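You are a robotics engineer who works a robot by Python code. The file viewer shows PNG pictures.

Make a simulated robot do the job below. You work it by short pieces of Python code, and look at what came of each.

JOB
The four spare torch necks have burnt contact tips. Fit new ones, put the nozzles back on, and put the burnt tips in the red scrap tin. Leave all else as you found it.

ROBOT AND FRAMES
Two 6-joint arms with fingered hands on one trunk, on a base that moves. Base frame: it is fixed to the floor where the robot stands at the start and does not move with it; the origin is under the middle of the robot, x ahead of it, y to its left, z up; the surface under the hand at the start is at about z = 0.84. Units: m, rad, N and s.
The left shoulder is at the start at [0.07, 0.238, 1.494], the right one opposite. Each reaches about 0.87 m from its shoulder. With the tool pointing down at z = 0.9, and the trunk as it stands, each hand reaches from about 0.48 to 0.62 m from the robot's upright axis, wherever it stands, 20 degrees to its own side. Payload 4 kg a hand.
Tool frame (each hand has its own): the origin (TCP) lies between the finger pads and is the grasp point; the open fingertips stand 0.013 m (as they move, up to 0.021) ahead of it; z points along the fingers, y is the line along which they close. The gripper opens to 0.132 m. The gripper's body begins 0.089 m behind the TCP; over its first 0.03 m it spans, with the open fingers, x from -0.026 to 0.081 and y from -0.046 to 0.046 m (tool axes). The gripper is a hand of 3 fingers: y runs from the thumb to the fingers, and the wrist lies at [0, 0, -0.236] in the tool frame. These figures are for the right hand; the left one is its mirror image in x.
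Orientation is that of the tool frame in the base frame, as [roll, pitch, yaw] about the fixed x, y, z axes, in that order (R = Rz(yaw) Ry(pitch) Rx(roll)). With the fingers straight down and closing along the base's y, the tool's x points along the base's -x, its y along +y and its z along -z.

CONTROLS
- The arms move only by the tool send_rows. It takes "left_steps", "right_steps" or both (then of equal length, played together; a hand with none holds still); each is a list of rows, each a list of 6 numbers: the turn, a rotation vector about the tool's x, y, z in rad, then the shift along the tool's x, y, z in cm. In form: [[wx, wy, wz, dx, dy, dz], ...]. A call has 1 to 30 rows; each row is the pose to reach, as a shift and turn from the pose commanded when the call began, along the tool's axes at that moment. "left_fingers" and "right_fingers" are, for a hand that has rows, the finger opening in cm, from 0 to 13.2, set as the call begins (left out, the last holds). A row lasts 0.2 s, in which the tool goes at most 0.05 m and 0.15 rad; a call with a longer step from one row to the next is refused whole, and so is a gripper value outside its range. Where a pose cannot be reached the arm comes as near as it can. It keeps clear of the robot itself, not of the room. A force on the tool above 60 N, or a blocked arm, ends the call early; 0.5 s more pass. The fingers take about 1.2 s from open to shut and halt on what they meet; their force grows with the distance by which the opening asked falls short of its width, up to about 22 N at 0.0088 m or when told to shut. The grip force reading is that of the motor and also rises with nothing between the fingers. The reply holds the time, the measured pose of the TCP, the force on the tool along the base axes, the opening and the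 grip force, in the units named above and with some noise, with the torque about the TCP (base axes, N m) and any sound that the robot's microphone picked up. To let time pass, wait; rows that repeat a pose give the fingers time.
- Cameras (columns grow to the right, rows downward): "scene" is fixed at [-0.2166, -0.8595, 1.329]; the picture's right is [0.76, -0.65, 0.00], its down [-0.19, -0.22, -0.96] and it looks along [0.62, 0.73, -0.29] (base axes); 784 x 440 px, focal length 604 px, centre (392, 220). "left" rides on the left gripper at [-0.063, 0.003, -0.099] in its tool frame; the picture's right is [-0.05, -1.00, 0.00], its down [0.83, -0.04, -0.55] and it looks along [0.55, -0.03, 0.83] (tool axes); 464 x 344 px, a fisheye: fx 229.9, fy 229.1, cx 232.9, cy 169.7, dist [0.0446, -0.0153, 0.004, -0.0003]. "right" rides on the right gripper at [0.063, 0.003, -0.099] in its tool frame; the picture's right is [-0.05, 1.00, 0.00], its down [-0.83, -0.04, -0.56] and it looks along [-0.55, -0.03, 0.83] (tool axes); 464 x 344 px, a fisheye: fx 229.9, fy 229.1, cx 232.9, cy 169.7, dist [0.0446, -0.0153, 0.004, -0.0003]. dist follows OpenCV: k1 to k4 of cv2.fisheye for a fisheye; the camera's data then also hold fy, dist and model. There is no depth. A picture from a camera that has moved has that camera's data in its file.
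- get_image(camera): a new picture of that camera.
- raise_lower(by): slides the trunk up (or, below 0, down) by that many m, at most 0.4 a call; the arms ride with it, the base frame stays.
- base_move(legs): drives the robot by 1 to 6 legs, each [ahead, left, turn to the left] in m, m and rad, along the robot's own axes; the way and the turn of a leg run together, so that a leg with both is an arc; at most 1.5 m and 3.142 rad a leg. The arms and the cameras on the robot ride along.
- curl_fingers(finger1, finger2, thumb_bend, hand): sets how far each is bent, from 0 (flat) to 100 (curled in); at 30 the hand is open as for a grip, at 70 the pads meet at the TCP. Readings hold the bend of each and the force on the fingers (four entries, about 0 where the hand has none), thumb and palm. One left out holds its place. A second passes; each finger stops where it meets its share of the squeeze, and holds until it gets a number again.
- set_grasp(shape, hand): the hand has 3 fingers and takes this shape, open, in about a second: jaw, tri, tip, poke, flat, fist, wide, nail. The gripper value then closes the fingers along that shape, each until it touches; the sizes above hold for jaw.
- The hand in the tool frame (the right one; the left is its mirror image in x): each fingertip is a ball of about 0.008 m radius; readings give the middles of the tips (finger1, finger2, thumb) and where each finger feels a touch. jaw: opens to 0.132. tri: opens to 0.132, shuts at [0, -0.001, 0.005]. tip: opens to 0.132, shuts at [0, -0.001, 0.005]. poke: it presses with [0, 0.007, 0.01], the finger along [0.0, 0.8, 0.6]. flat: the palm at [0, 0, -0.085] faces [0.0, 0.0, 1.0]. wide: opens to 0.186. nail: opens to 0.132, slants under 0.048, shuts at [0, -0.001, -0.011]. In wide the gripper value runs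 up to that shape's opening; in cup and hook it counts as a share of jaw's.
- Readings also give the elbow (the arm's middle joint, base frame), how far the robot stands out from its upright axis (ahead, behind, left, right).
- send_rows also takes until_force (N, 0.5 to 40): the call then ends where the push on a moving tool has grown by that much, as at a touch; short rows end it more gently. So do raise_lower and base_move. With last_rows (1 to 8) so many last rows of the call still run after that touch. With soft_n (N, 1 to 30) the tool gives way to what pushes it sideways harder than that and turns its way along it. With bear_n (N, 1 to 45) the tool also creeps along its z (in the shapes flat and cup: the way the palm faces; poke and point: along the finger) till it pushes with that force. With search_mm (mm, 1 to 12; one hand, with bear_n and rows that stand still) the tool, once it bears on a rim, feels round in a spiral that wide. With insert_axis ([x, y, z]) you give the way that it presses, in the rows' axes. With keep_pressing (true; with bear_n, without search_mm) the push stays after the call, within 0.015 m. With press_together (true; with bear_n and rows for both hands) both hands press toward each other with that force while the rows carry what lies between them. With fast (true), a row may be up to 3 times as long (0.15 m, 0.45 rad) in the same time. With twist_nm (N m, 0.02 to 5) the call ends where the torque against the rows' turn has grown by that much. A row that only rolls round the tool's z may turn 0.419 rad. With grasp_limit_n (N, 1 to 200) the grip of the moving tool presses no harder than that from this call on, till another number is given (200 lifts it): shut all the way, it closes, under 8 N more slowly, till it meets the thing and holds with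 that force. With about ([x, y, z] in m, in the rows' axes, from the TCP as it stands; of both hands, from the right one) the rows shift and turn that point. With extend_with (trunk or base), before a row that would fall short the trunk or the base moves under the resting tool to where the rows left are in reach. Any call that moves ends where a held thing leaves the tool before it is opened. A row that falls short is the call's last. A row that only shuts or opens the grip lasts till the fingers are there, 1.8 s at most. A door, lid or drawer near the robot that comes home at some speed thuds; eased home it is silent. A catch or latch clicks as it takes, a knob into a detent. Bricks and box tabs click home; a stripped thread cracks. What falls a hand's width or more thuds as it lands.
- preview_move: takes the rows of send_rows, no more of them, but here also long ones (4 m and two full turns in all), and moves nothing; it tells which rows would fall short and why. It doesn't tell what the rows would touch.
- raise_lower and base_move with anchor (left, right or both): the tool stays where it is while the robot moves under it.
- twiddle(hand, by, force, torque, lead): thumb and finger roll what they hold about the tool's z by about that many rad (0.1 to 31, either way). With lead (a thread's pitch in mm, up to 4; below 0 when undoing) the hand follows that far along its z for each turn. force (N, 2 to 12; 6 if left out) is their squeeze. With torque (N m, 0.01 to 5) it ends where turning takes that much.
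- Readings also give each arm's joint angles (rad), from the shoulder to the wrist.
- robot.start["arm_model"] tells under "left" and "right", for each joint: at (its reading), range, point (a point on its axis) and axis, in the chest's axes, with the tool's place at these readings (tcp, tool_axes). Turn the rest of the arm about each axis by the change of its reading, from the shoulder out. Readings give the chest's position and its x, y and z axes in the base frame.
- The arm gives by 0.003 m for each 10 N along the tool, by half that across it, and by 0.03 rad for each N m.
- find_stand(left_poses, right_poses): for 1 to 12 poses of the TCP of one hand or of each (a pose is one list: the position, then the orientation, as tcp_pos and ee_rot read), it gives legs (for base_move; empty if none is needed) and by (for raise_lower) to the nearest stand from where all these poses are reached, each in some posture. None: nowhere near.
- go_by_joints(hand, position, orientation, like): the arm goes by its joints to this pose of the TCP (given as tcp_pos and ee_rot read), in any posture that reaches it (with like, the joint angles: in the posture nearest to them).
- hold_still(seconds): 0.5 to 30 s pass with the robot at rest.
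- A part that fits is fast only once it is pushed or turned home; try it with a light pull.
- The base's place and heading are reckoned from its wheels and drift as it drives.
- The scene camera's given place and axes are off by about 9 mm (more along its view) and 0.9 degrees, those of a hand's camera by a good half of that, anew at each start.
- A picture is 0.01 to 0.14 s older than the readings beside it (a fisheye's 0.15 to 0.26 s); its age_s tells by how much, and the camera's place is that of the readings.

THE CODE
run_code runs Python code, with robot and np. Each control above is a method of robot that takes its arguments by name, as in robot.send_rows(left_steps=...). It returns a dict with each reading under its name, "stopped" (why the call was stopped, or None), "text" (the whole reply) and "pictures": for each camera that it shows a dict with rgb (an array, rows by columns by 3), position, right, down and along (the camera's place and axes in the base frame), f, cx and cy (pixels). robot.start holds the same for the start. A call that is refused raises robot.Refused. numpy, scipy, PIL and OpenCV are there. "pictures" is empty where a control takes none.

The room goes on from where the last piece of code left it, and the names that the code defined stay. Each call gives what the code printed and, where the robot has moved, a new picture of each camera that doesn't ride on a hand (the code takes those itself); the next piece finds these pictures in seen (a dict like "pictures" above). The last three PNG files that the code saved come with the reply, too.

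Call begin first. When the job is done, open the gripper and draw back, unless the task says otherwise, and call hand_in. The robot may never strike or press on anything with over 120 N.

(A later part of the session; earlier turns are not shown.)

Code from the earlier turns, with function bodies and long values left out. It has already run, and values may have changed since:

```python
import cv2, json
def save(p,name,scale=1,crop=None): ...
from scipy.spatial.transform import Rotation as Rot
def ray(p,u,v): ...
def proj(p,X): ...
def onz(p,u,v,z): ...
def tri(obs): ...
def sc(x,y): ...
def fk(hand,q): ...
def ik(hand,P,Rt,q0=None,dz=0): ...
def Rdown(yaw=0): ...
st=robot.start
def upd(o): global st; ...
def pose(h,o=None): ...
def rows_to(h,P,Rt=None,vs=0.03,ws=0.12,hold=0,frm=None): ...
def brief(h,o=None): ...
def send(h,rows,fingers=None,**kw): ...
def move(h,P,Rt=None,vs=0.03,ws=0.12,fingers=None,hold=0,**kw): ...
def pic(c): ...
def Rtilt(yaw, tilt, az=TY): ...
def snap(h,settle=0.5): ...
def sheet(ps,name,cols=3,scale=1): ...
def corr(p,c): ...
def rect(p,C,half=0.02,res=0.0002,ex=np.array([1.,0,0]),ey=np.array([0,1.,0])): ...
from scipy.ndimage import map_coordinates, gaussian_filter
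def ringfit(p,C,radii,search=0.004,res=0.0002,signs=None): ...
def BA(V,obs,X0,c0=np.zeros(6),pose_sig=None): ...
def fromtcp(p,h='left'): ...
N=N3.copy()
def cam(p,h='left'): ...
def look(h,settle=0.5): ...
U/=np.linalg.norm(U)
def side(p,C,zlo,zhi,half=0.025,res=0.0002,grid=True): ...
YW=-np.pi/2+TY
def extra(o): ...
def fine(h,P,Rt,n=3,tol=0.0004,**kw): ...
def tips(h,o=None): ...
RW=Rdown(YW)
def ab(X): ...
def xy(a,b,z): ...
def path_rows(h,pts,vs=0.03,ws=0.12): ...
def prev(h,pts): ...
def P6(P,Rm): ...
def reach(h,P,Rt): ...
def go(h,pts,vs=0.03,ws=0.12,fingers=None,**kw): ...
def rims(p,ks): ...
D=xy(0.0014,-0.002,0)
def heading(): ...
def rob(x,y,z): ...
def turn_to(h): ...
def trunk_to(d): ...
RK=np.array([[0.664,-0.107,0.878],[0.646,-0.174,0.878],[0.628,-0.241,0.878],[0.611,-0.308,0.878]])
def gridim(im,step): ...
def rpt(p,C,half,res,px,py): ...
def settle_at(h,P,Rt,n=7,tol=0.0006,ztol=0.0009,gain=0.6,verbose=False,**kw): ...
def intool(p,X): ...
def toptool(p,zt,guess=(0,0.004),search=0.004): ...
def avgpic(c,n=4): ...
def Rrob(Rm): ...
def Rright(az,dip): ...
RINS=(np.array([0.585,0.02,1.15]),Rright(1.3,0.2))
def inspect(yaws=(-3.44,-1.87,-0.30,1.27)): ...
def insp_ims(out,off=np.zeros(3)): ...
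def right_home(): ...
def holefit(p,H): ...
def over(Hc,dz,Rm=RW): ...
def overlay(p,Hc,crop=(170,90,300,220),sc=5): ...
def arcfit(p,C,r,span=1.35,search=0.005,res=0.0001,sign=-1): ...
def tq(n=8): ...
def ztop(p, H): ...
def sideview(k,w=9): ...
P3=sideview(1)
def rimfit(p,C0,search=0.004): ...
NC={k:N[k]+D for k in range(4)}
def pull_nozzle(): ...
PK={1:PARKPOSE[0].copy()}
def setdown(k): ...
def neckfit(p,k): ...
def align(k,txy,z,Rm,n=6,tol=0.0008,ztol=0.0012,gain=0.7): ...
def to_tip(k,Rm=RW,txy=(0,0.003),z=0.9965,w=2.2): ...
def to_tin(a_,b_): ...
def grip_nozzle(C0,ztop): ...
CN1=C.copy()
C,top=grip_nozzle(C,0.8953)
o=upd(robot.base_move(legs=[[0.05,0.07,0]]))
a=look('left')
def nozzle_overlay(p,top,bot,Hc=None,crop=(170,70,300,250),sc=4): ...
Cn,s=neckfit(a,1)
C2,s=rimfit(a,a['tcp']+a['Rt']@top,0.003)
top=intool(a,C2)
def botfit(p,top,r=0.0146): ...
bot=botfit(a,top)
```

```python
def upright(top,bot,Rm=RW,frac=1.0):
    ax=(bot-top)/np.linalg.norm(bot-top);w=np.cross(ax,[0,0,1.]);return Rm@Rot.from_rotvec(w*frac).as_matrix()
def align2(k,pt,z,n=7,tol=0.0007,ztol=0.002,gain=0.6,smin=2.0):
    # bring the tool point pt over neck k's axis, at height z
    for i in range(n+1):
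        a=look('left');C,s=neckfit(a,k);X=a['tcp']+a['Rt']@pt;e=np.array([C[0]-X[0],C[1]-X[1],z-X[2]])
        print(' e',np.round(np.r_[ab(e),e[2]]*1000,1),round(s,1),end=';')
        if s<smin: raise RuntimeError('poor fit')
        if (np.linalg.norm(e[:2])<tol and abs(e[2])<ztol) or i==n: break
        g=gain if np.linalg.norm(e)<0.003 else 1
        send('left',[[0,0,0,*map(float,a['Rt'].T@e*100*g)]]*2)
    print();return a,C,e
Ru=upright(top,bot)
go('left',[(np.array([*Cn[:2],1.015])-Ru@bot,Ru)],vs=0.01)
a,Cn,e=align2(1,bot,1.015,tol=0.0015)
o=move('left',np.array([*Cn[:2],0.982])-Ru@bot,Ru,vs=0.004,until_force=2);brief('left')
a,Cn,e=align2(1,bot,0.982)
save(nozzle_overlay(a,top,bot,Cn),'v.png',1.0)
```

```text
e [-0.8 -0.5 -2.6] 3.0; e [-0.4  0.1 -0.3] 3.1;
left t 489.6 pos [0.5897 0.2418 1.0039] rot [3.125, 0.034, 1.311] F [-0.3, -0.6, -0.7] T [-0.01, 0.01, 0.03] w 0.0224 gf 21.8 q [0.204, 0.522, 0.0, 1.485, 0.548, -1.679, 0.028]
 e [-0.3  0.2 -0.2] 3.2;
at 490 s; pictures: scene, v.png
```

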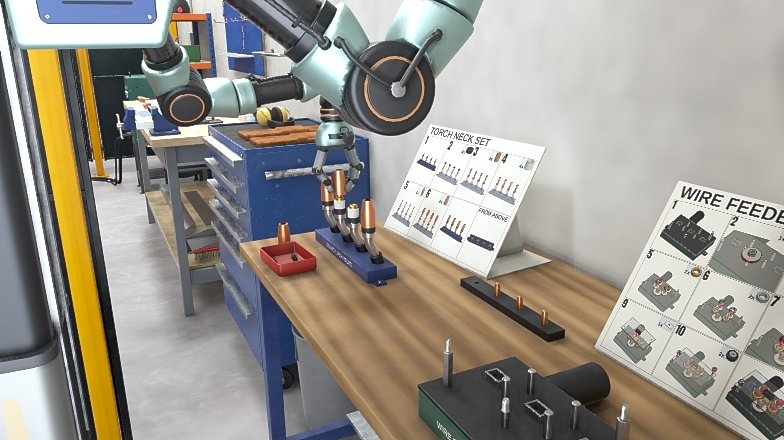

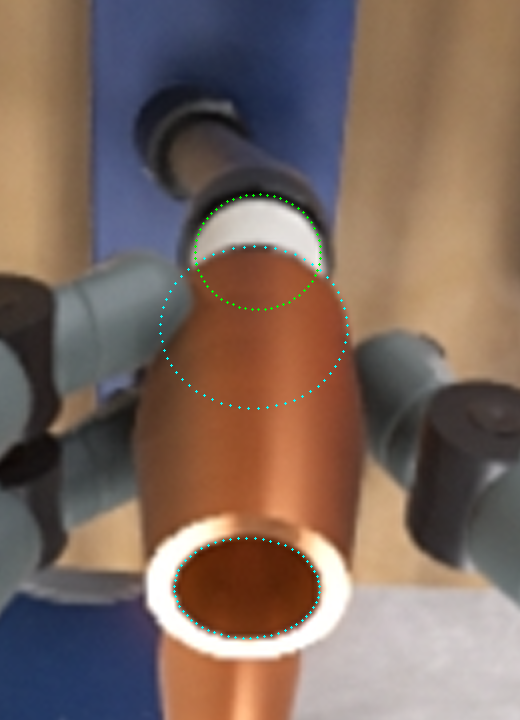

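```python
def down(h,dist,step=0.001,**kw):
    p,Rm=pose(h);d=Rm.T@np.array([0,0,-1.]);n=int(round(abs(dist)/step));n=max(n,1)
    return send(h,[[0,0,0,*map(float,d*dist*100*(i+1)/n)] for i in range(n)],**kw)
def botz(): p,Rm=pose('left');return round((p+Rm@bot)[2],4)
o=down('left',0.036,0.0012,until_force=3);brief('left');print('bottom z',botz());tips('left')
a=look('left');print(st['left_mean force']);save(nozzle_overlay(a,top,bot,Cn),'v.png',1.0);save(pic('scene'),'s.png',8,(305,160,375,240))
```

```text
STOPPED: stopped in row 21 (left hand): the force on the tool changed by as much as was asked; the commanded pose now lies on the row's line, as far along as the tool got
  >> stopped in row 21 (left hand): the force on the tool changed by as much as was asked; the commanded pose now lies on the row's line, as far along as the tool got
left t 494.8 pos [0.5895 0.2407 0.9799] rot [3.124, 0.033, 1.311] F [0.0, 0.8, -1.2] T [0.02, -0.01, 0.0] w 0.023 gf 21.6 q [0.202, 0.496, 0.0, 1.422, 0.52, -1.621, -0.002]
bottom z 0.9582
  tips [[-0.0122, 0.0179, 0.004], [0.0118, 0.0191, 0.0037], [-0.0003, -0.0194, 0.0045]] ff [11.5, 11.0, 0.0, 0.0, 19.7, 0.0] {'left_touch': [[-0.0081, 0.0138, 0.0037], [0.0091, 0.0139, 0.004], [-0.0013, -0.0129, 0.004]]}
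[0.13, -0.14, -0.48]
at 495 s; pictures: scene, v.png, s.png
```

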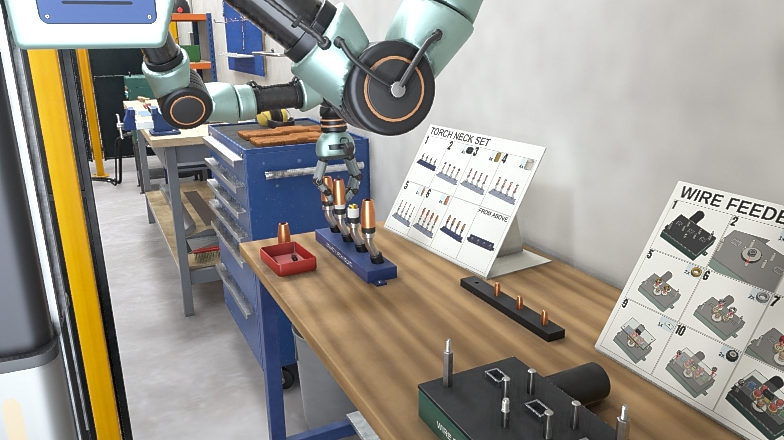

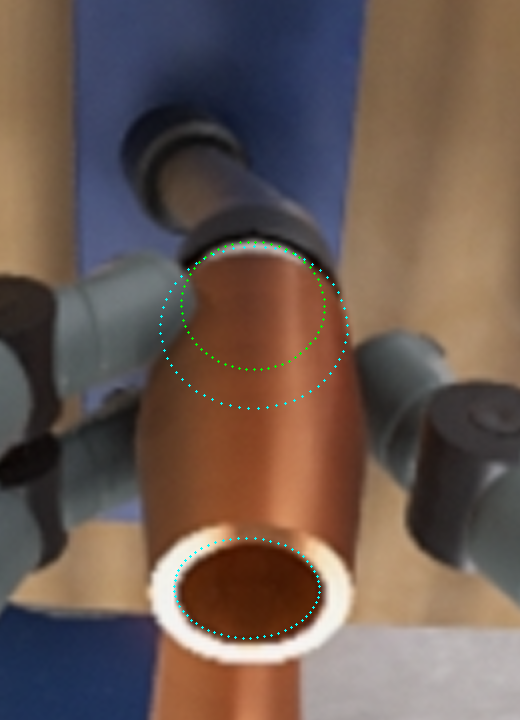

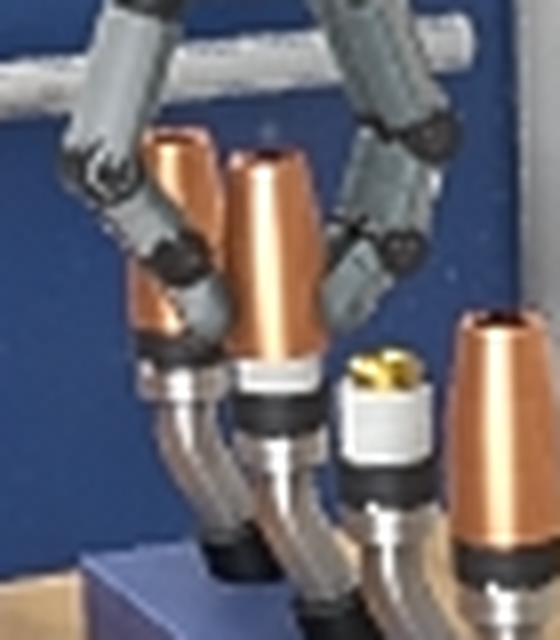

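```python
o=down('left',0.018,0.0007,until_force=18);brief('left');print('bottom z',botz());tips('left')
a=look('left');print(st['left_mean force']);C2,s=rimfit(a,a['tcp']+a['Rt']@top,0.003);print(intool(a,C2)*1000)
save(nozzle_overlay(a,top,bot,Cn),'v.png',1.0);save(pic('scene'),'s.png',8,(305,160,375,240))
```

```text
>> heard: snap
left t 500.7 pos [0.5898 0.2422 0.9671] rot [3.121, 0.029, 1.31] F [-0.7, 1.2, 13.0] T [0.04, 0.05, 0.0] w 0.0231 gf 22.2 q [0.209, 0.48, 0.0, 1.375, 0.501, -1.585, -0.023]
bottom z 0.9454
  tips [[-0.0114, 0.0181, 0.0048], [0.0118, 0.0191, 0.0037], [-0.0003, -0.0194, 0.0045]] ff [11.4, 12.3, 0.0, 0.1, 22.3, 0.1] {'left_touch': [[-0.0078, 0.0142, 0.0037], [0.0095, 0.0141, 0.0044], [-0.0005, -0.0127, 0.0041]]}
[-1.07, 1.09, 12.63]
[  0.5761   2.481  -37.0427]
at 501 s; pictures: scene, v.png, s.png
```

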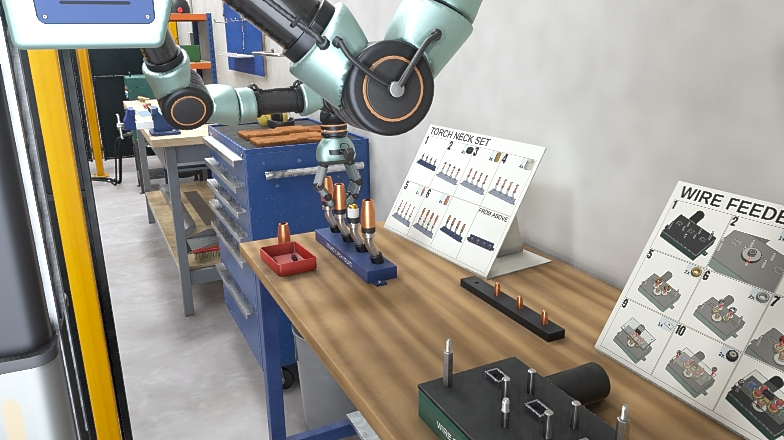

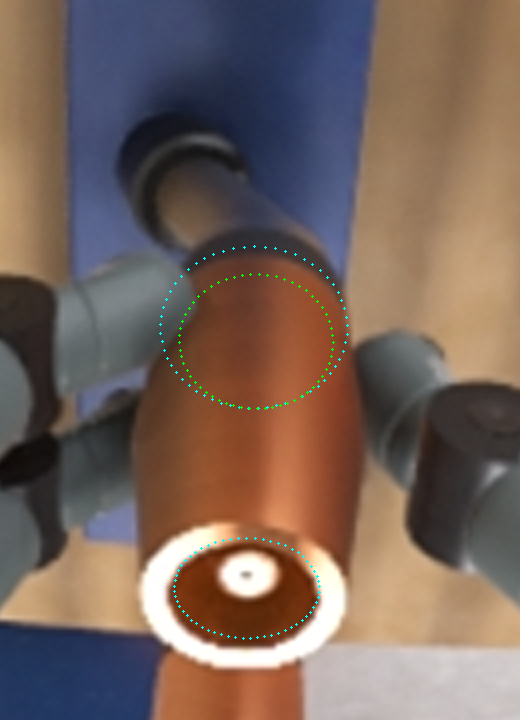

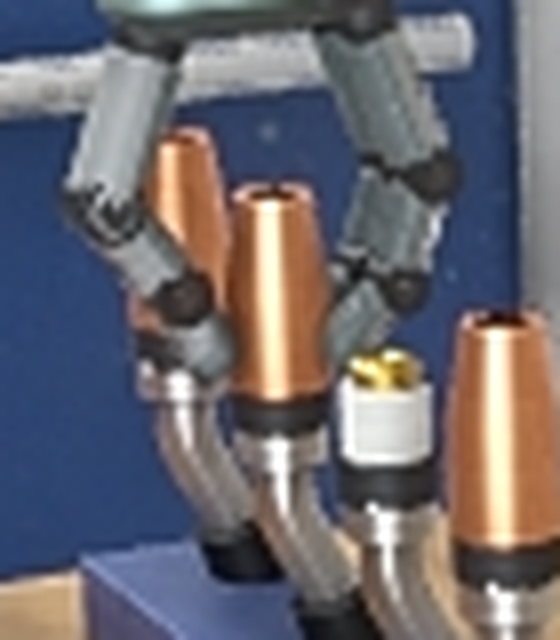

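```python
def release_nozzle():
    f=st['left_mean force'][2] if 'left_mean force' in st else st['left_ft_force'][2]
    down('left',-max(f-2,0.5)*0.0003,0.001);print('F',st['left_ft_force'])
    send('left',[[0]*6]*5,fingers=5.0);tips('left')
    p,Rm=pose('left');go('left',[(np.array([p[0],p[1],1.03]),Rm),(np.array([p[0],p[1],1.06]),RW)],vs=0.015)
release_nozzle()
def to_rack(j):
    upd(robot.set_grasp(shape='tip',hand='left')) if st['left_shape']!='tip' else None
    go('left',[(rob(0.60,0.26,1.06),Rrob(Rdown(YW+0.62)))],fingers=None if st['left_finger forces'][0]>1 else 2.4)
    br=np.arctan2(RK[j][1],RK[j][0])-np.arctan2(0.285,0.605)
    turn_to(br);trunk_to(-0.11)
def tipfit(p,X,search=0.005):
    C,s=ringfit(p,X,[0.0037],search=search,res=0.0001,signs=[-1]);return C,s
def pick_new(j,force=5):
    G=np.array([*RK[j][:2],0.8735])-0.004*RW[:,1]
    go('left',[(G+[0,0,0.045],RW)],fingers=2.4)
    a=look('left');C,s=tipfit(a,RK[j],0.008);print('tip',ab(C-RK[j])*1000,round(s,2))
    if s<0.45: raise RuntimeError('poor tip fit')
    G=np.array([*C[:2],0.8735])-0.004*RW[:,1]
    o=move('left',G,RW,vs=0.008,until_force=3)
    if o['stopped']: raise RuntimeError('touched')
    for i in range(8):
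        a=look('left');C,s=tipfit(a,C,0.004);t=intool(a,C);e=t-np.array([0,0.0042,-0.0067]);print(' e',np.round(e*1000,1),round(s,2),end=';')
        if (np.linalg.norm(e[:2])<0.0008 and abs(e[2])<0.0011) or i==7: break
        send('left',[[0,0,0,*map(float,e*100*0.6)]]*2)
    print();RK[j]=C
    o=send('left',[[0]*6]*8,fingers=0,grasp_limit_n=force);brief('left');tips('left');print(o['left_mean force'])
    b=look('left');print(t*1000,toptool(b,t[2],(0,0.005)))
    o=send('left',[[0,0,0,0,0,-0.1*(i+1)] for i in range(18)],until_force=4);tips('left')
    c=look('left');print(toptool(c,t[2],(0,0.005)))
    sheet([q['rgb'][80:280,130:330] for q in (a,b,c)],'v.png',3,2.3)
to_rack(1);pick_new(1)
```

```text
F [0.0, 0.0, 7.1]
  tips [[-0.0125, 0.0329, 0.0051], [0.0121, 0.0335, 0.0048], [-0.0002, -0.0338, 0.0036]] ff [0.0, 0.1, 0.1, 0.0, 0.1, 0.0] {}
base [0.001, -0.0024, -0.716]
trunk [-0.83, 0.11]
tip [-0.3331 -0.5016] 0.64
 e [ 1.6 -0.8 -2. ] 0.65; e [ 0.3 -0.6 -0.3] 0.64;
left t 522.8 pos [ 0.6373 -0.1853  0.8732] rot [-3.14, 0.005, 1.313] F [-0.1, 0.0, -0.2] T [-0.01, 0.04, -0.07] w 0.0008 gf 5.1 q [0.63, 0.08, 0.0, 0.93, 0.07, -1.56, 0.41]
  tips [[-0.0117, 0.008, 0.0049], [0.0114, 0.0074, 0.0056], [-0.0003, -0.0095, 0.0043]] ff [3.2, 2.9, 0.1, 0.0, 4.3, 0.0] {'left_touch': [[-0.0066, 0.0056, 0.0049], [0.0049, 0.0048, 0.0056], [0.0005, -0.0016, 0.0047]]}
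[0.04, 0.0, 0.14]
[ 0.3294  3.5895 -7.0111] (array([ 0.0003,  0.0038, -0.007 ]), np.float64(0.7693291889752341))
  tips [[-0.0117, 0.008, 0.0049], [0.0114, 0.0074, 0.0056], [-0.0003, -0.0095, 0.0043]] ff [3.4, 3.0, 0.1, 0.0, 4.2, 0.1] {'left_touch': [[-0.0065, 0.0056, 0.0058], [0.0058, 0.0056, 0.0045], [-0.0002, -0.0018, 0.0042]]}
(array([ 0.0003,  0.0038, -0.007 ]), np.float64(0.7407377448438175))
at 528 s; pictures: scene, v.png
```

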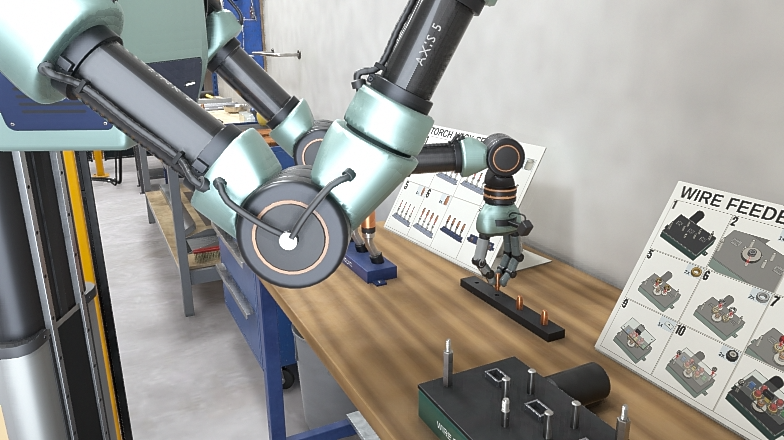

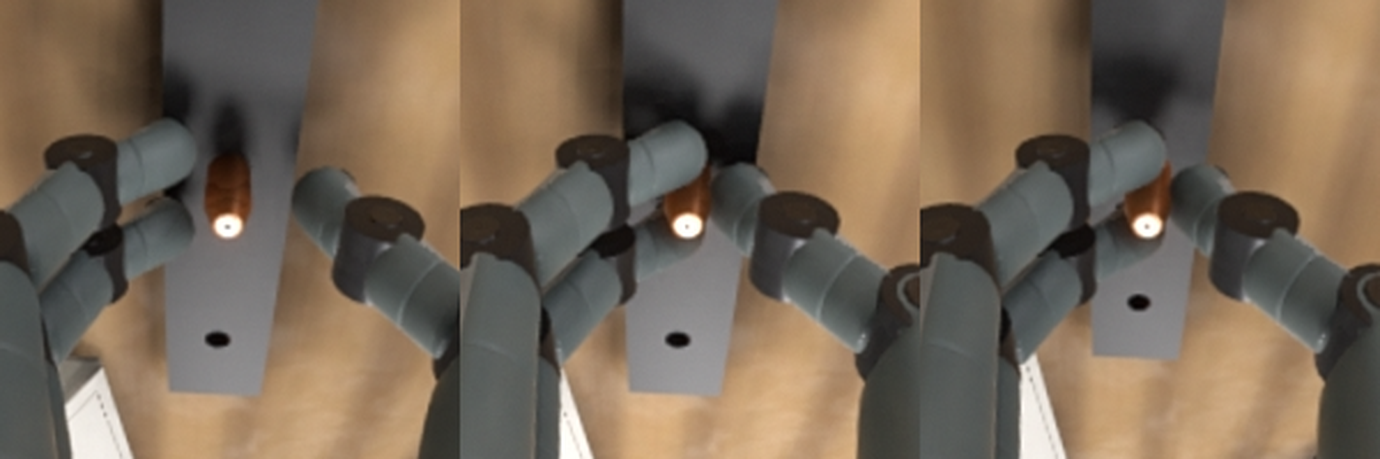

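```python
def to_necks():
    p,Rm=pose('left');go('left',[(p+[0,0,0.03],Rm),(rob(0.60,0.27,0.95),Rm)],vs=0.015)
    trunk_to(0);turn_to(-0.33);tips('left')
def full_inspect():
    go('right',[(rob(0.64,-0.08,1.33),Rrob(Rright(0.8,0.1))),(rob(*RINS[0]),Rrob(RINS[1]))],ws=0.13)
    go('left',[(rob(0.61,0.22,1.07),Rrob(Rdown(-2.6)))],ws=0.14)
    out=inspect();sheet(insp_ims(out),'v.png',4)
    go('left',[(rob(0.60,0.26,1.07),RW)],ws=0.14);right_home();tips('left');return out
to_necks();out=full_inspect()
```

```text
trunk [-0.94, 0.0]
base [0.0001, -0.0006, -0.324]
  tips [[-0.0117, 0.008, 0.0049], [0.0114, 0.0074, 0.0056], [-0.0003, -0.0095, 0.0043]] ff [3.4, 3.0, 0.0, 0.0, 3.9, 0.1] {'left_touch': [[-0.0065, 0.0069, 0.0054], [0.006, 0.0048, 0.0049], [-0.0001, -0.0024, 0.0043]]}
  tips [[-0.0117, 0.008, 0.0049], [0.0114, 0.0074, 0.0056], [-0.0003, -0.0095, 0.0043]] ff [3.7, 3.3, 0.0, 0.0, 3.9, 0.0] {'left_touch': [[-0.0058, 0.006, 0.0048], [0.0064, 0.0052, 0.0048], [0.0, -0.0019, 0.0043]]}
at 564 s; pictures: scene, v.png
```

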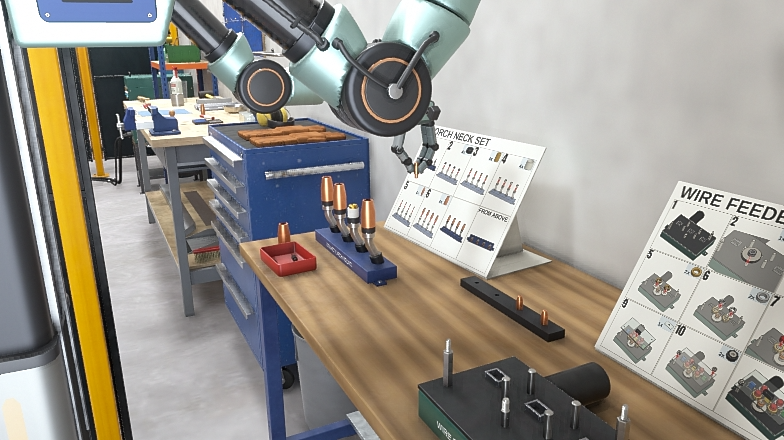

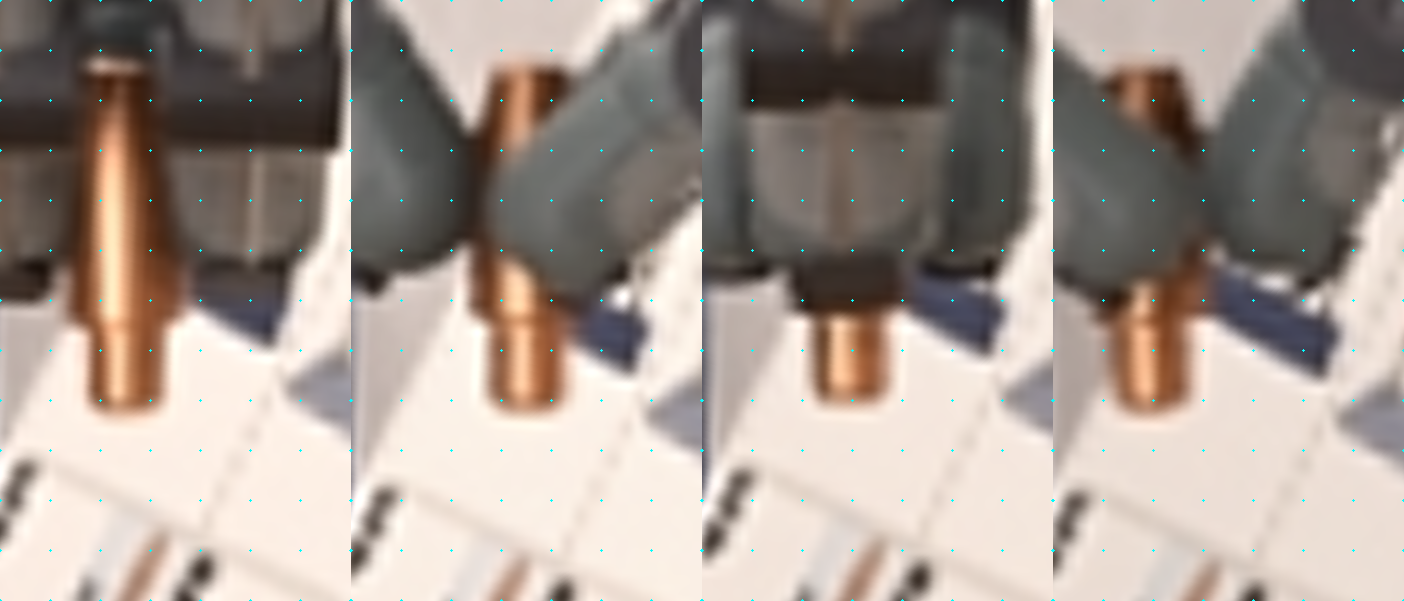

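```python
def insert_tip(k,stub):
    go('left',[(np.array([*NC[k][:2],1.035])-RW@stub,RW)],vs=0.025)
    a=look('left');C,s=neckfit(a,k);Hh=holefit(a,C);print('neck',ab(C-NC[k])*1000,round(s,1),'hole-arc',ab(Hh-C)*1000)
    NC[k]=np.array([C[0],C[1],NC[k][2]])
    o=move('left',np.array([*C[:2],0.984])-RW@stub,RW,vs=0.006,until_force=2)
    if o['stopped']: raise RuntimeError('touched early')
    a,C,e=align2(k,stub,0.983,tol=0.0006,ztol=0.0018,n=9)
    o=down('left',0.016,0.0006,until_force=2);p,Rm=pose('left');zb=(p+Rm@stub)[2];print('stub end z',round(zb,4));brief('left');tips('left')
    b=look('left');save(overlay(b,neckfit(b,k)[0]),'v.png');save(pic('scene'),'s.png',8,(310,160,390,250))
    return zb
zb=insert_tip(2,np.array([-0.0005,0.00385,0.0245]))
```

```text
neck [0.0102 3.1295] 2.9 hole-arc [-0.0685 -0.3283]
 e [-0.9 -0.  -1.3] 3.1; e [ 0.1 -0.5 -0.4] 3.2;
STOPPED: stopped in row 24 (left hand): the force on the tool changed by as much as was asked; the commanded pose now lies on the row's line, as far along as the tool got
  >> stopped in row 24 (left hand): the force on the tool changed by as much as was asked; the commanded pose now lies on the row's line, as far along as the tool got
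stub end z 0.9713
left t 575.6 pos [0.5657 0.1661 0.9958] rot [3.138, 0.002, 1.318] F [0.3, 0.3, 1.3] T [0.0, -0.03, 0.01] w 0.0007 gf 5.0 q [0.204, 0.297, 0.0, 1.562, 0.298, -1.761, 0.075]
  tips [[-0.0117, 0.008, 0.0049], [0.0122, 0.0061, 0.0048], [-0.0003, -0.0095, 0.0043]] ff [3.8, 3.9, 0.0, 0.0, 4.1, 0.0] {'left_touch': [[-0.0063, 0.0055, 0.0053], [0.0055, 0.0048, 0.0046], [-0.0008, -0.0015, 0.0041]]}
at 576 s; pictures: scene, v.png, s.png
```

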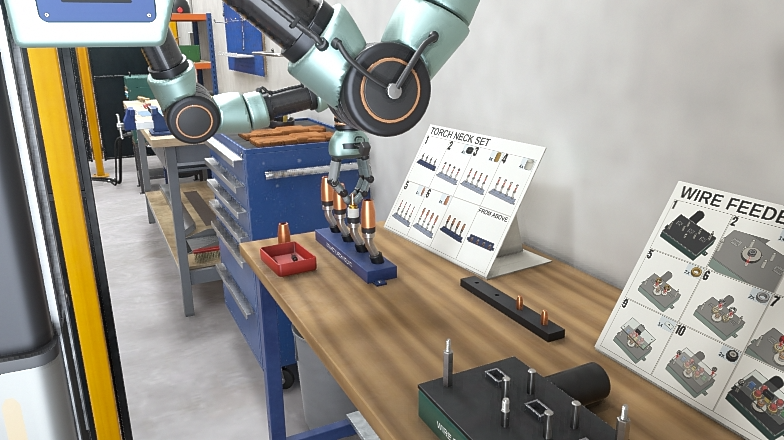

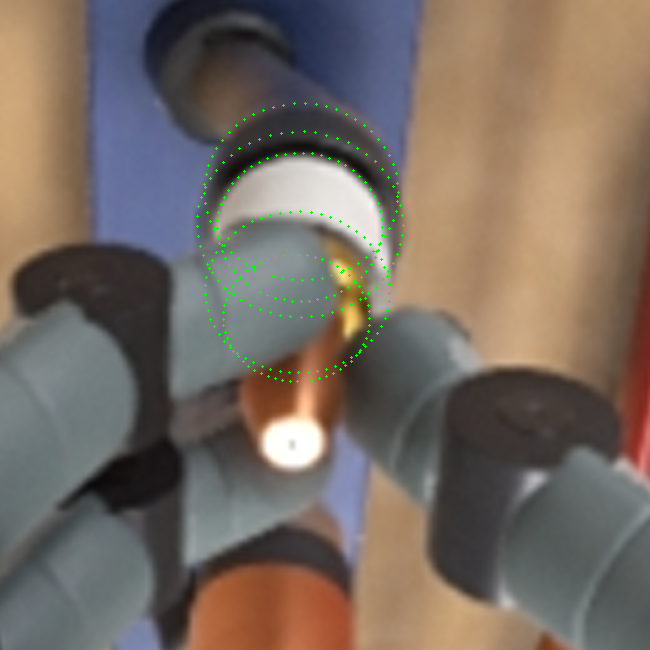

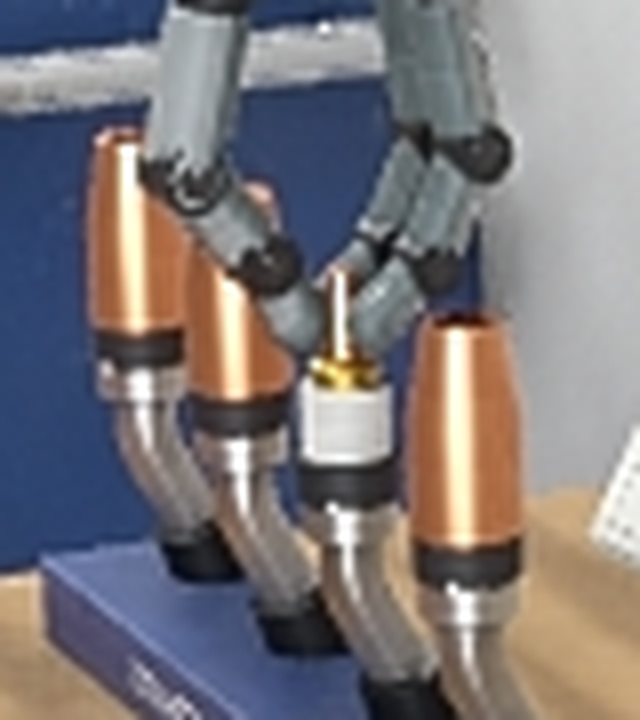

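```python
def release_tip():
    o=send('left',[[0]*6]*6,fingers=2.2);tips('left')
    if max(st['left_finger forces'])>0.6: raise RuntimeError('tip still on fingers')
release_tip();P4=sideview(2)
sheet([side(P3,N[1]+D,0.93,1.015,half=0.02,res=0.00012)]+[side(P4,NC[k],0.93,1.015,half=0.02,res=0.00012) for k in (1,2,3)],'v.png',4)
```

```text
tips [[-0.0127, 0.0194, 0.0054], [0.0123, 0.0192, 0.005], [0.0005, -0.0198, 0.0036]] ff [0.0, 0.0, 0.0, 0.0, 0.0, 0.0] {}
at 586 s; pictures: scene, v.png
```

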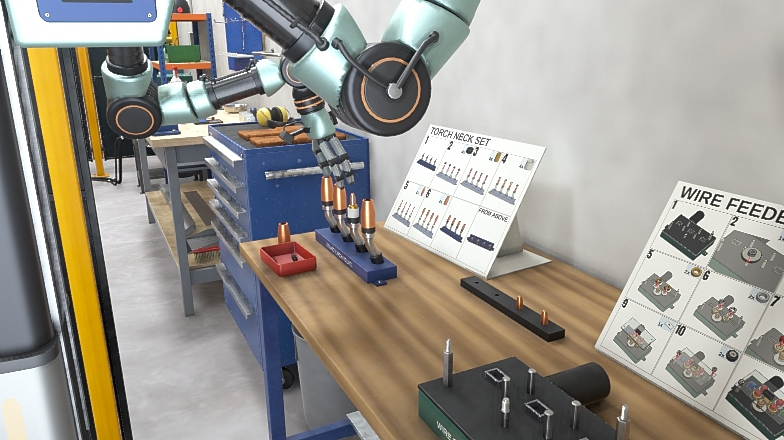

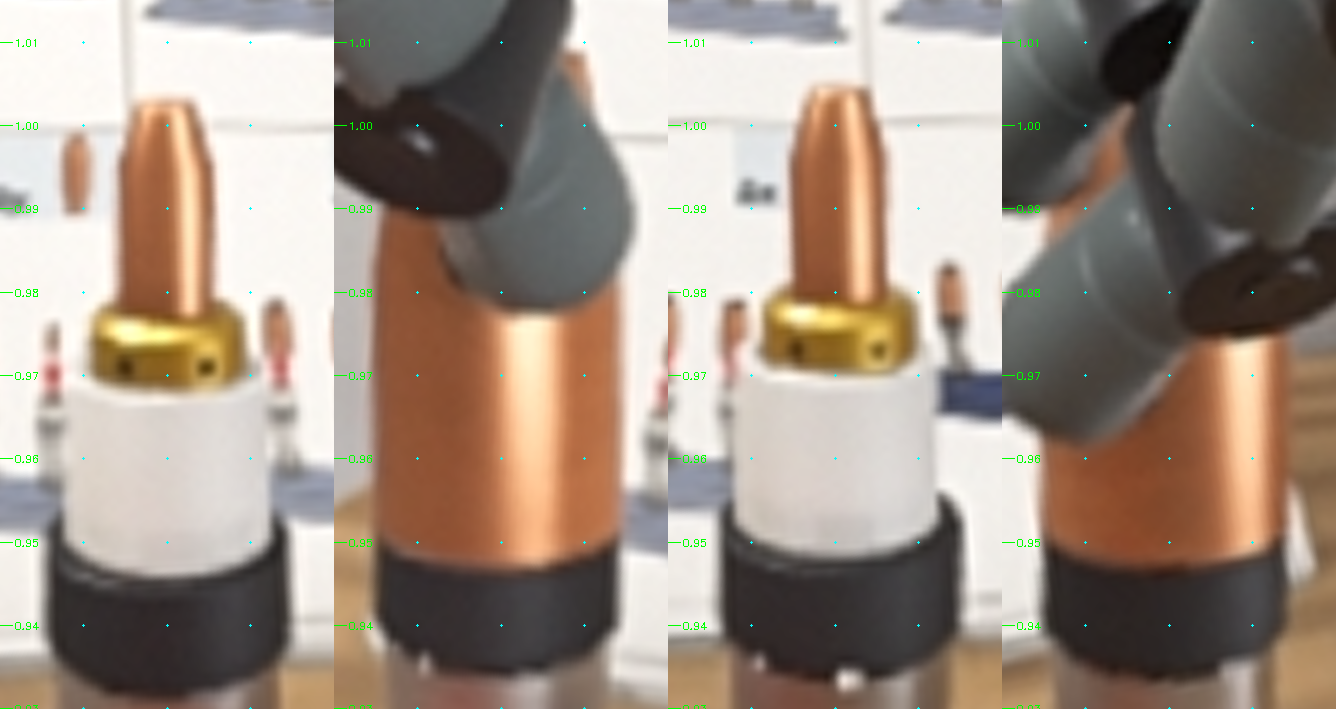

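```python
def fetch_nozzle(k,via):
    upd(robot.set_grasp(shape='tri',hand='left'));send('left',[[0]*6]*4,fingers=5.0)
    go('left',[(via,RW)],vs=0.02)
    C=PK[k]+0.001*RW[:,1];C[2]=0.8953;b_=ab(C)[1];a_=ab(C)[0]
    for z,db in [(1.04,0.03),(1.0,0.02),(0.96,0.01)]:
        go('left',[(xy(a_,b_+db*(b_<0.3),z),RW)],vs=0.012);a=look('left');C2,s=rimfit(a,C,0.008);print(z,ab(C2-C)*1000,round(s,2))
        if s<0.7: save(a,'v.png',2);raise RuntimeError('moved?')
    return grip_nozzle(C2,0.8953)
C,top=fetch_nozzle(2,xy(.45,.40,1.06))
a=look('left');bot=botfit(a,top);print(top*1000,bot*1000);save(nozzle_overlay(a,top,bot),'v.png')
```

```text
1.04 [2.1824 1.9202] 1.47
1.0 [1.7393 2.4238] 1.54
0.96 [1.7393 2.4238] 1.63
rim [-0.3613 -0.1987] 1.68
 e [-0.1 -0.4  0.7];
left t 608.1 pos [0.5214 0.3832 0.858 ] rot [3.138, 0.003, 1.312] F [0.6, 0.2, 0.3] T [0.0, 0.02, -0.02] w 0.0232 gf 22.0 q [0.0, 0.637, 0.0, 1.08, 0.702, -1.178, -0.239]
  tips [[-0.0123, 0.019, 0.0054], [0.0119, 0.0193, 0.0048], [0.0005, -0.0185, 0.0044]] ff [10.7, 9.4, 0.0, 0.0, 18.3, 0.0] {'left_touch': [[-0.0078, 0.015, 0.0048], [0.0084, 0.0143, 0.0045], [-0.0008, -0.0131, 0.0038]]}
[-0.04, 0.09, -0.01]
rim in tool [ -0.1411   0.6236 -36.8977] -> [ -0.2304   3.0276 -37.2888]
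[ -0.2304   3.0276 -37.2888] [ 0.4431  1.3944 21.4092]
at 609 s; pictures: scene, v.png
```

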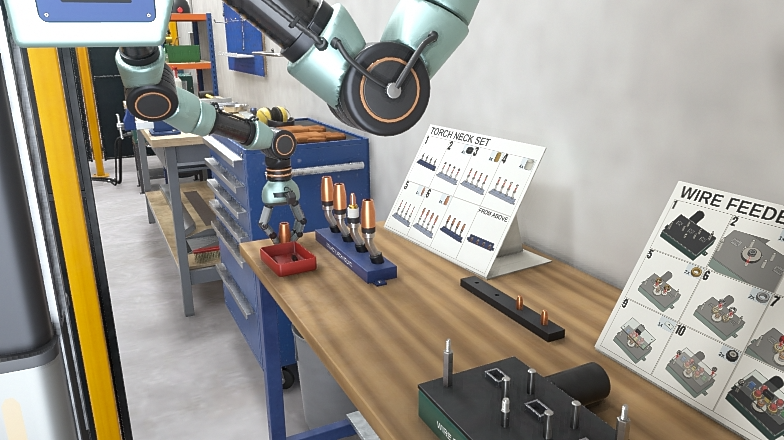

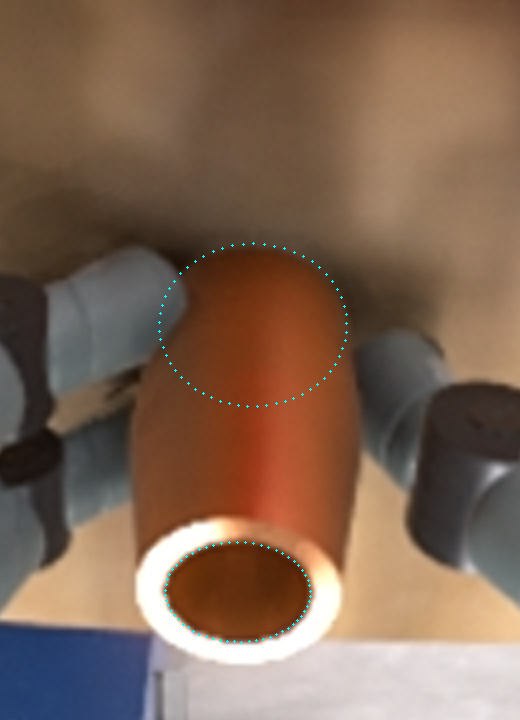

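```python
def offer_nozzle(k):
    global top,bot
    go('left',[(np.array([*NC[k][:2],1.058])-0.002*RW[:,1],RW)],vs=0.02)
    a=look('left');Cn,s=neckfit(a,k);C2,s2=rimfit(a,a['tcp']+a['Rt']@top,0.003);top=intool(a,C2);bot=botfit(a,top)
    print('neck',ab(Cn-NC[k])*1000,round(s,1),'top',top*1000,'bot',bot*1000);im1=nozzle_overlay(a,top,bot,Cn)
    if np.linalg.norm((top-bot)[:2])>0.005 or s<2: save(im1,'v.png');raise RuntimeError('check')
    Ru=upright(top,bot,frac=0.7)
    go('left',[(np.array([*Cn[:2],1.015])-Ru@bot,Ru)],vs=0.01)
    a,Cn,e=align2(k,bot,1.015,tol=0.0015,ztol=0.003)
    o=move('left',np.array([*Cn[:2],0.982])-Ru@bot,Ru,vs=0.004,until_force=2.5)
    if o['stopped']: raise RuntimeError('touched early')
    a,Cn,e=align2(k,bot,0.982)
    o=down('left',0.036,0.0012,until_force=3);brief('left');print('bottom z',botz())
    a=look('left');sheet([im1,nozzle_overlay(a,top,bot,Cn)],'v.png',2)
    return botz()
def push_nozzle():
    o=down('left',botz()-0.9405,0.0007,until_force=18);brief('left');print('bottom z',botz());snapd='snap' in o['text']
    a=look('left');print(st['left_mean force'],snapd);save(pic('scene'),'s.png',8,(305,160,390,250));return snapd
go('left',[(pose('left')[0]+[0,0,0.06],RW),(xy(.405,.50,1.05),RW),(xy(.45,.40,1.06),RW)],vs=0.02)
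z=offer_nozzle(2)
if z<0.962: print(push_nozzle())
```

```text
neck [-0.3619 -1.6289] 2.8 top [  0.0852   3.0481 -37.2876] bot [ 0.5918  1.5623 21.4139]
 e [ 0.1  0.3 -0.3] 2.9;
 e [-0.5 -1.2 -0.1] 3.1; e [ 0.  0. -0.] 3.3;
STOPPED: stopped in row 23 (left hand): the force on the tool changed by as much as was asked; the commanded pose now lies on the row's line, as far along as the tool got
  >> stopped in row 23 (left hand): the force on the tool changed by as much as was asked; the commanded pose now lies on the row's line, as far along as the tool got
left t 625.5 pos [0.568  0.1645 0.9781] rot [3.126, 0.008, 1.313] F [1.4, 1.1, -0.4] T [-0.01, -0.03, 0.02] w 0.0232 gf 21.9 q [0.195, 0.288, 0.0, 1.517, 0.291, -1.696, 0.058]
bottom z 0.9567
  >> heard: snap
left t 630.8 pos [0.5681 0.1647 0.9689] rot [3.12, 0.006, 1.314] F [0.2, 4.2, 12.5] T [-0.02, 0.02, 0.03] w 0.0236 gf 22.2 q [0.202, 0.279, 0.0, 1.478, 0.278, -1.662, 0.047]
bottom z 0.9475
[-0.34, 3.71, 12.1] True
True
at 631 s; pictures: scene, v.png, s.png
```

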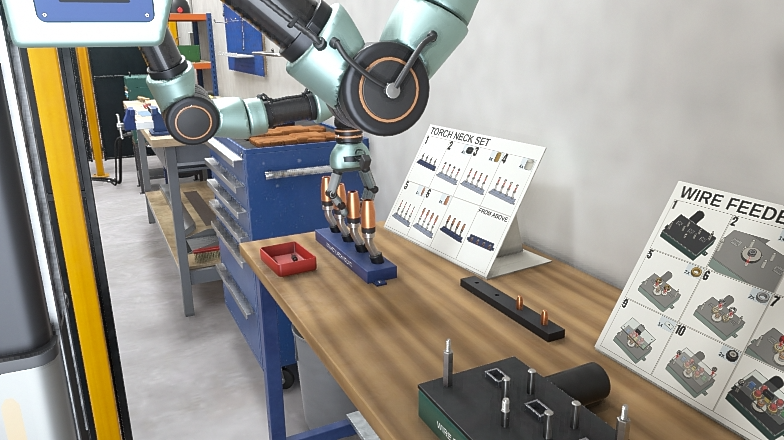

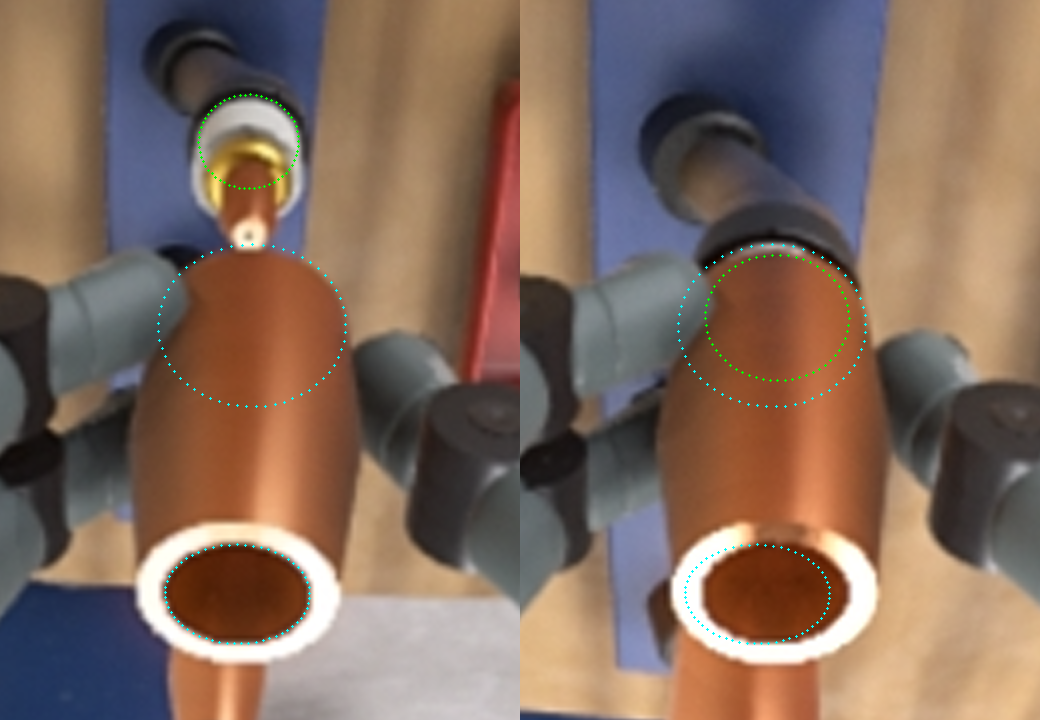

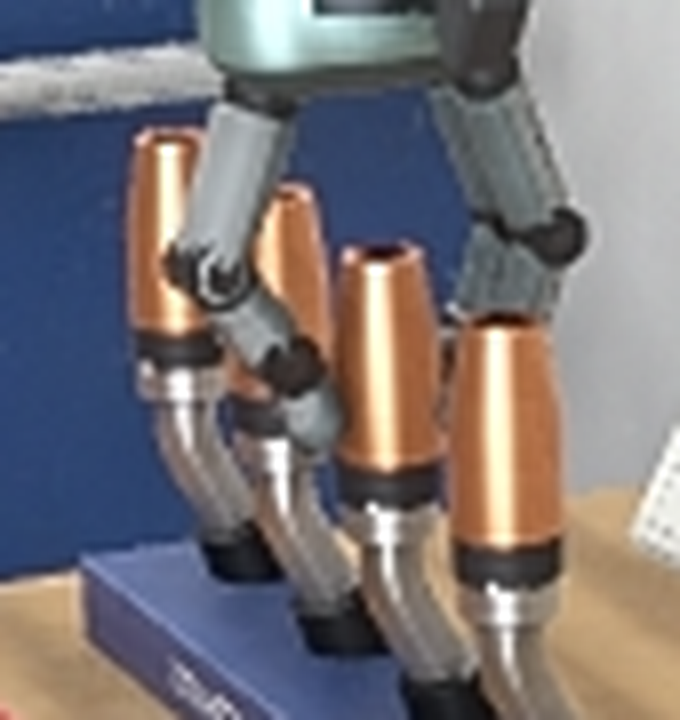

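```python
release_nozzle()
go('left',[(np.array([*NC[0][:2],1.06]),RW)])
C,top=grip_nozzle(NC[0],1.0087);NC[0]=C.copy()
pull_nozzle()
go('left',[(xy(.43,.38,1.058),RW),(xy(.415,.27,1.055),RW),(xy(.405,.235,.98),RW),(xy(.405,.22,.92),RW),(xy(.405,.22,.875),RW)],vs=0.025)
a=setdown(0);b=look('left');sheet([a,b],'v.png',2,1.5)
```

```text
F [0.1, 1.6, 8.8]
  tips [[-0.0122, 0.0329, 0.0059], [0.0121, 0.033, 0.0059], [0.0006, -0.0336, 0.0037]] ff [0.1, 0.1, 0.0, 0.0, 0.0, 0.0] {}
rim [1.8775 1.1158] 1.74
 e [0.2 2.6 0.6]; e [-0.6  0.7 -0.8];
left t 647.2 pos [0.6107 0.3203 0.97  ] rot [3.139, -0.003, 1.315] F [0.4, -1.1, 0.7] T [0.05, -0.02, -0.01] w 0.0221 gf 15.2 q [0.25, 0.607, 0.0, 1.218, 0.583, -1.522, -0.126]
  tips [[-0.0122, 0.0186, 0.0054], [0.0118, 0.0189, 0.0046], [0.0, -0.0204, 0.0036]] ff [6.9, 8.8, 0.1, 0.0, 13.7, 0.1] {'left_touch': [[-0.0069, 0.0144, 0.0046], [0.0076, 0.0144, 0.0052], [0.0002, -0.0139, 0.004]]}
[0.52, -0.04, 0.09]
rim in tool [ -0.5723   1.6628 -38.3977] -> [ -0.4032   1.5162 -38.6976]
  >> heard: pop
left t 651.2 pos [0.6107 0.319  0.9849] rot [3.14, -0.003, 1.315] F [0.4, 0.6, -1.2] T [-0.01, 0.01, -0.01] w 0.0223 gf 15.0 q [0.244, 0.628, 0.0, 1.264, 0.602, -1.559, -0.106]
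left t 655.0 pos [0.611  0.3199 1.0531] rot [3.139, -0.003, 1.315] F [1.0, 0.4, -1.0] T [-0.01, -0.01, 0.0] w 0.0226 gf 22.4 q [0.243, 0.73, 0.0, 1.436, 0.709, -1.707, -0.019]
  tips [[-0.0122, 0.0186, 0.0054], [0.0125, 0.0186, 0.0056], [-0.0005, -0.0193, 0.0033]] ff [11.0, 12.5, 0.1, 0.0, 19.6, 0.1] {'left_touch': [[-0.009, 0.0145, 0.0043], [0.0076, 0.0143, 0.0051], [0.0012, -0.0137, 0.0038]]}
STOPPED: stopped in row 21 (left hand): the force on the tool changed by as much as was asked; the commanded pose now lies on the row's line, as far along as the tool got
  >> stopped in row 21 (left hand): the force on the tool changed by as much as was asked; the commanded pose now lies on the row's line, as far along as the tool got
left t 663.9 pos [0.4441 0.1085 0.8574] rot [3.14, 0.001, 1.307] F [-0.5, 0.9, 0.1] T [0.01, -0.04, 0.0] w 0.0224 gf 21.7 q [-0.079, 0.028, 0.0, 1.497, 0.028, -1.415, 0.061]
  tips [[-0.012, 0.0329, 0.0044], [0.0125, 0.0329, 0.0052], [0.0004, -0.0342, 0.0044]] ff [0.0, 0.1, 0.1, 0.0, 0.0, 0.0] {}
at 669 s; pictures: scene, v.png
```

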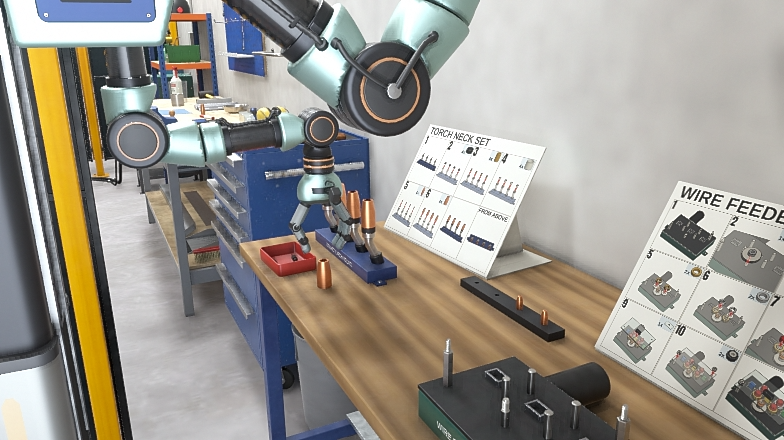

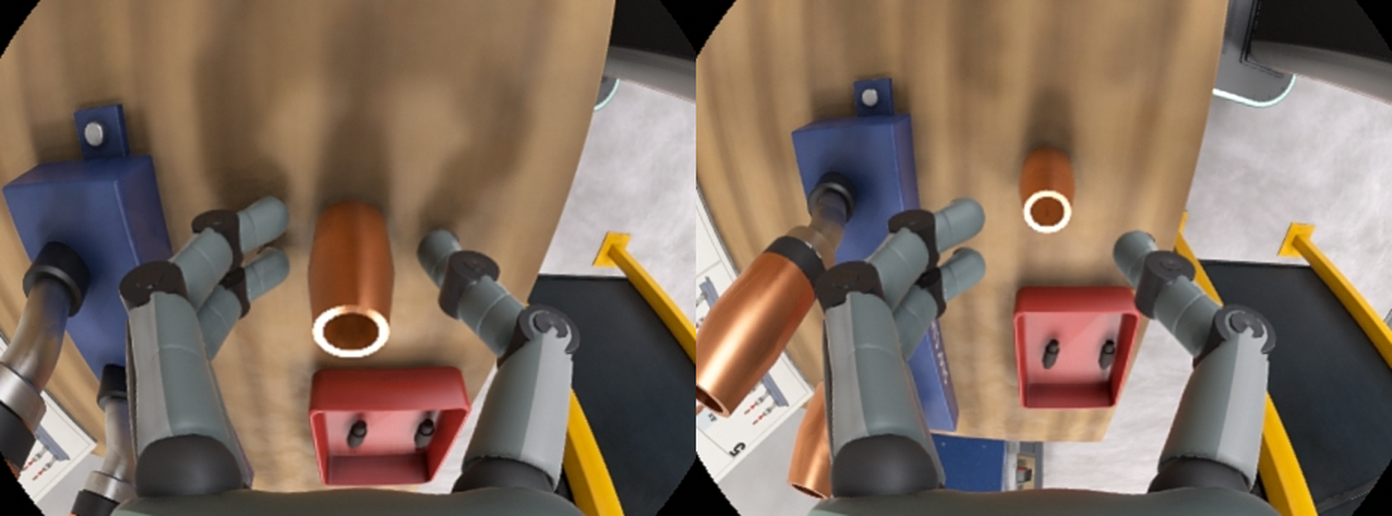

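```python
go('left',[(xy(.405,.235,.98),RW),(xy(.415,.28,1.055),RW),(xy(.48,.42,1.06),RW)],vs=0.02)
upd(robot.set_grasp(shape='tip',hand='left'))
a,C,e=to_tip(0,txy=(0,0.004));NC[0]=np.array([C[0],C[1],1.0087])
o=send('left',[[0]*6]*8,fingers=0,grasp_limit_n=5);brief('left');tips('left');print(o['left_mean force'])
b=look('left')
c=to_tin(0.378,0.378);sheet([b,c],'v.png',2,1.5)
```

```text
neck [-0.7682 -0.0817] 3.0
 align [ 1.1  0.3 -0.1] 3.2; align [1.  0.3 0. ] 3.1; align [-0.6  0.1  0. ] 3.1;
left t 683.7 pos [0.6075 0.3199 0.9964] rot [3.139, 0.003, 1.31] F [0.4, 0.3, 0.4] T [-0.03, 0.01, -0.01] w 0.0001 gf 4.2 q [0.232, 0.654, 0.0, 1.304, 0.637, -1.585, -0.093]
  tips [[-0.0117, 0.0062, 0.005], [0.0121, 0.0087, 0.0058], [-0.0004, -0.0087, 0.0042]] ff [4.2, 4.0, 0.0, 0.0, 3.9, 0.0] {'left_touch': [[-0.0056, 0.0059, 0.005], [0.0058, 0.0066, 0.0064], [0.0019, -0.0015, 0.0052]]}
[0.15, -0.15, -0.04]
  tips [[-0.0118, 0.005, 0.0053], [0.0121, 0.0087, 0.0058], [-0.0001, -0.0075, 0.0045]] ff [4.5, 4.2, 0.0, 0.0, 4.6, 0.0] {'left_touch': [[-0.0064, 0.0049, 0.0053], [0.0058, 0.007, 0.0062], [0.0004, -0.0004, 0.0046]]}
left t 693.4 pos [0.4612 0.2707 0.8771] rot [3.14, 0.001, -0.253] F [0.4, -0.6, 0.1] T [-0.02, -0.01, -0.01] w 0.0001 gf 5.0 q [-0.195, 0.483, 0.0, 1.539, 0.487, -1.346, -1.508]
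  tips [[-0.0122, 0.0215, 0.0048], [0.0121, 0.0192, 0.0052], [0.0002, -0.0203, 0.0042]] ff [0.0, 0.0, 0.0, 0.1, 0.0, 0.1] {}
at 702 s; pictures: scene, v.png
```

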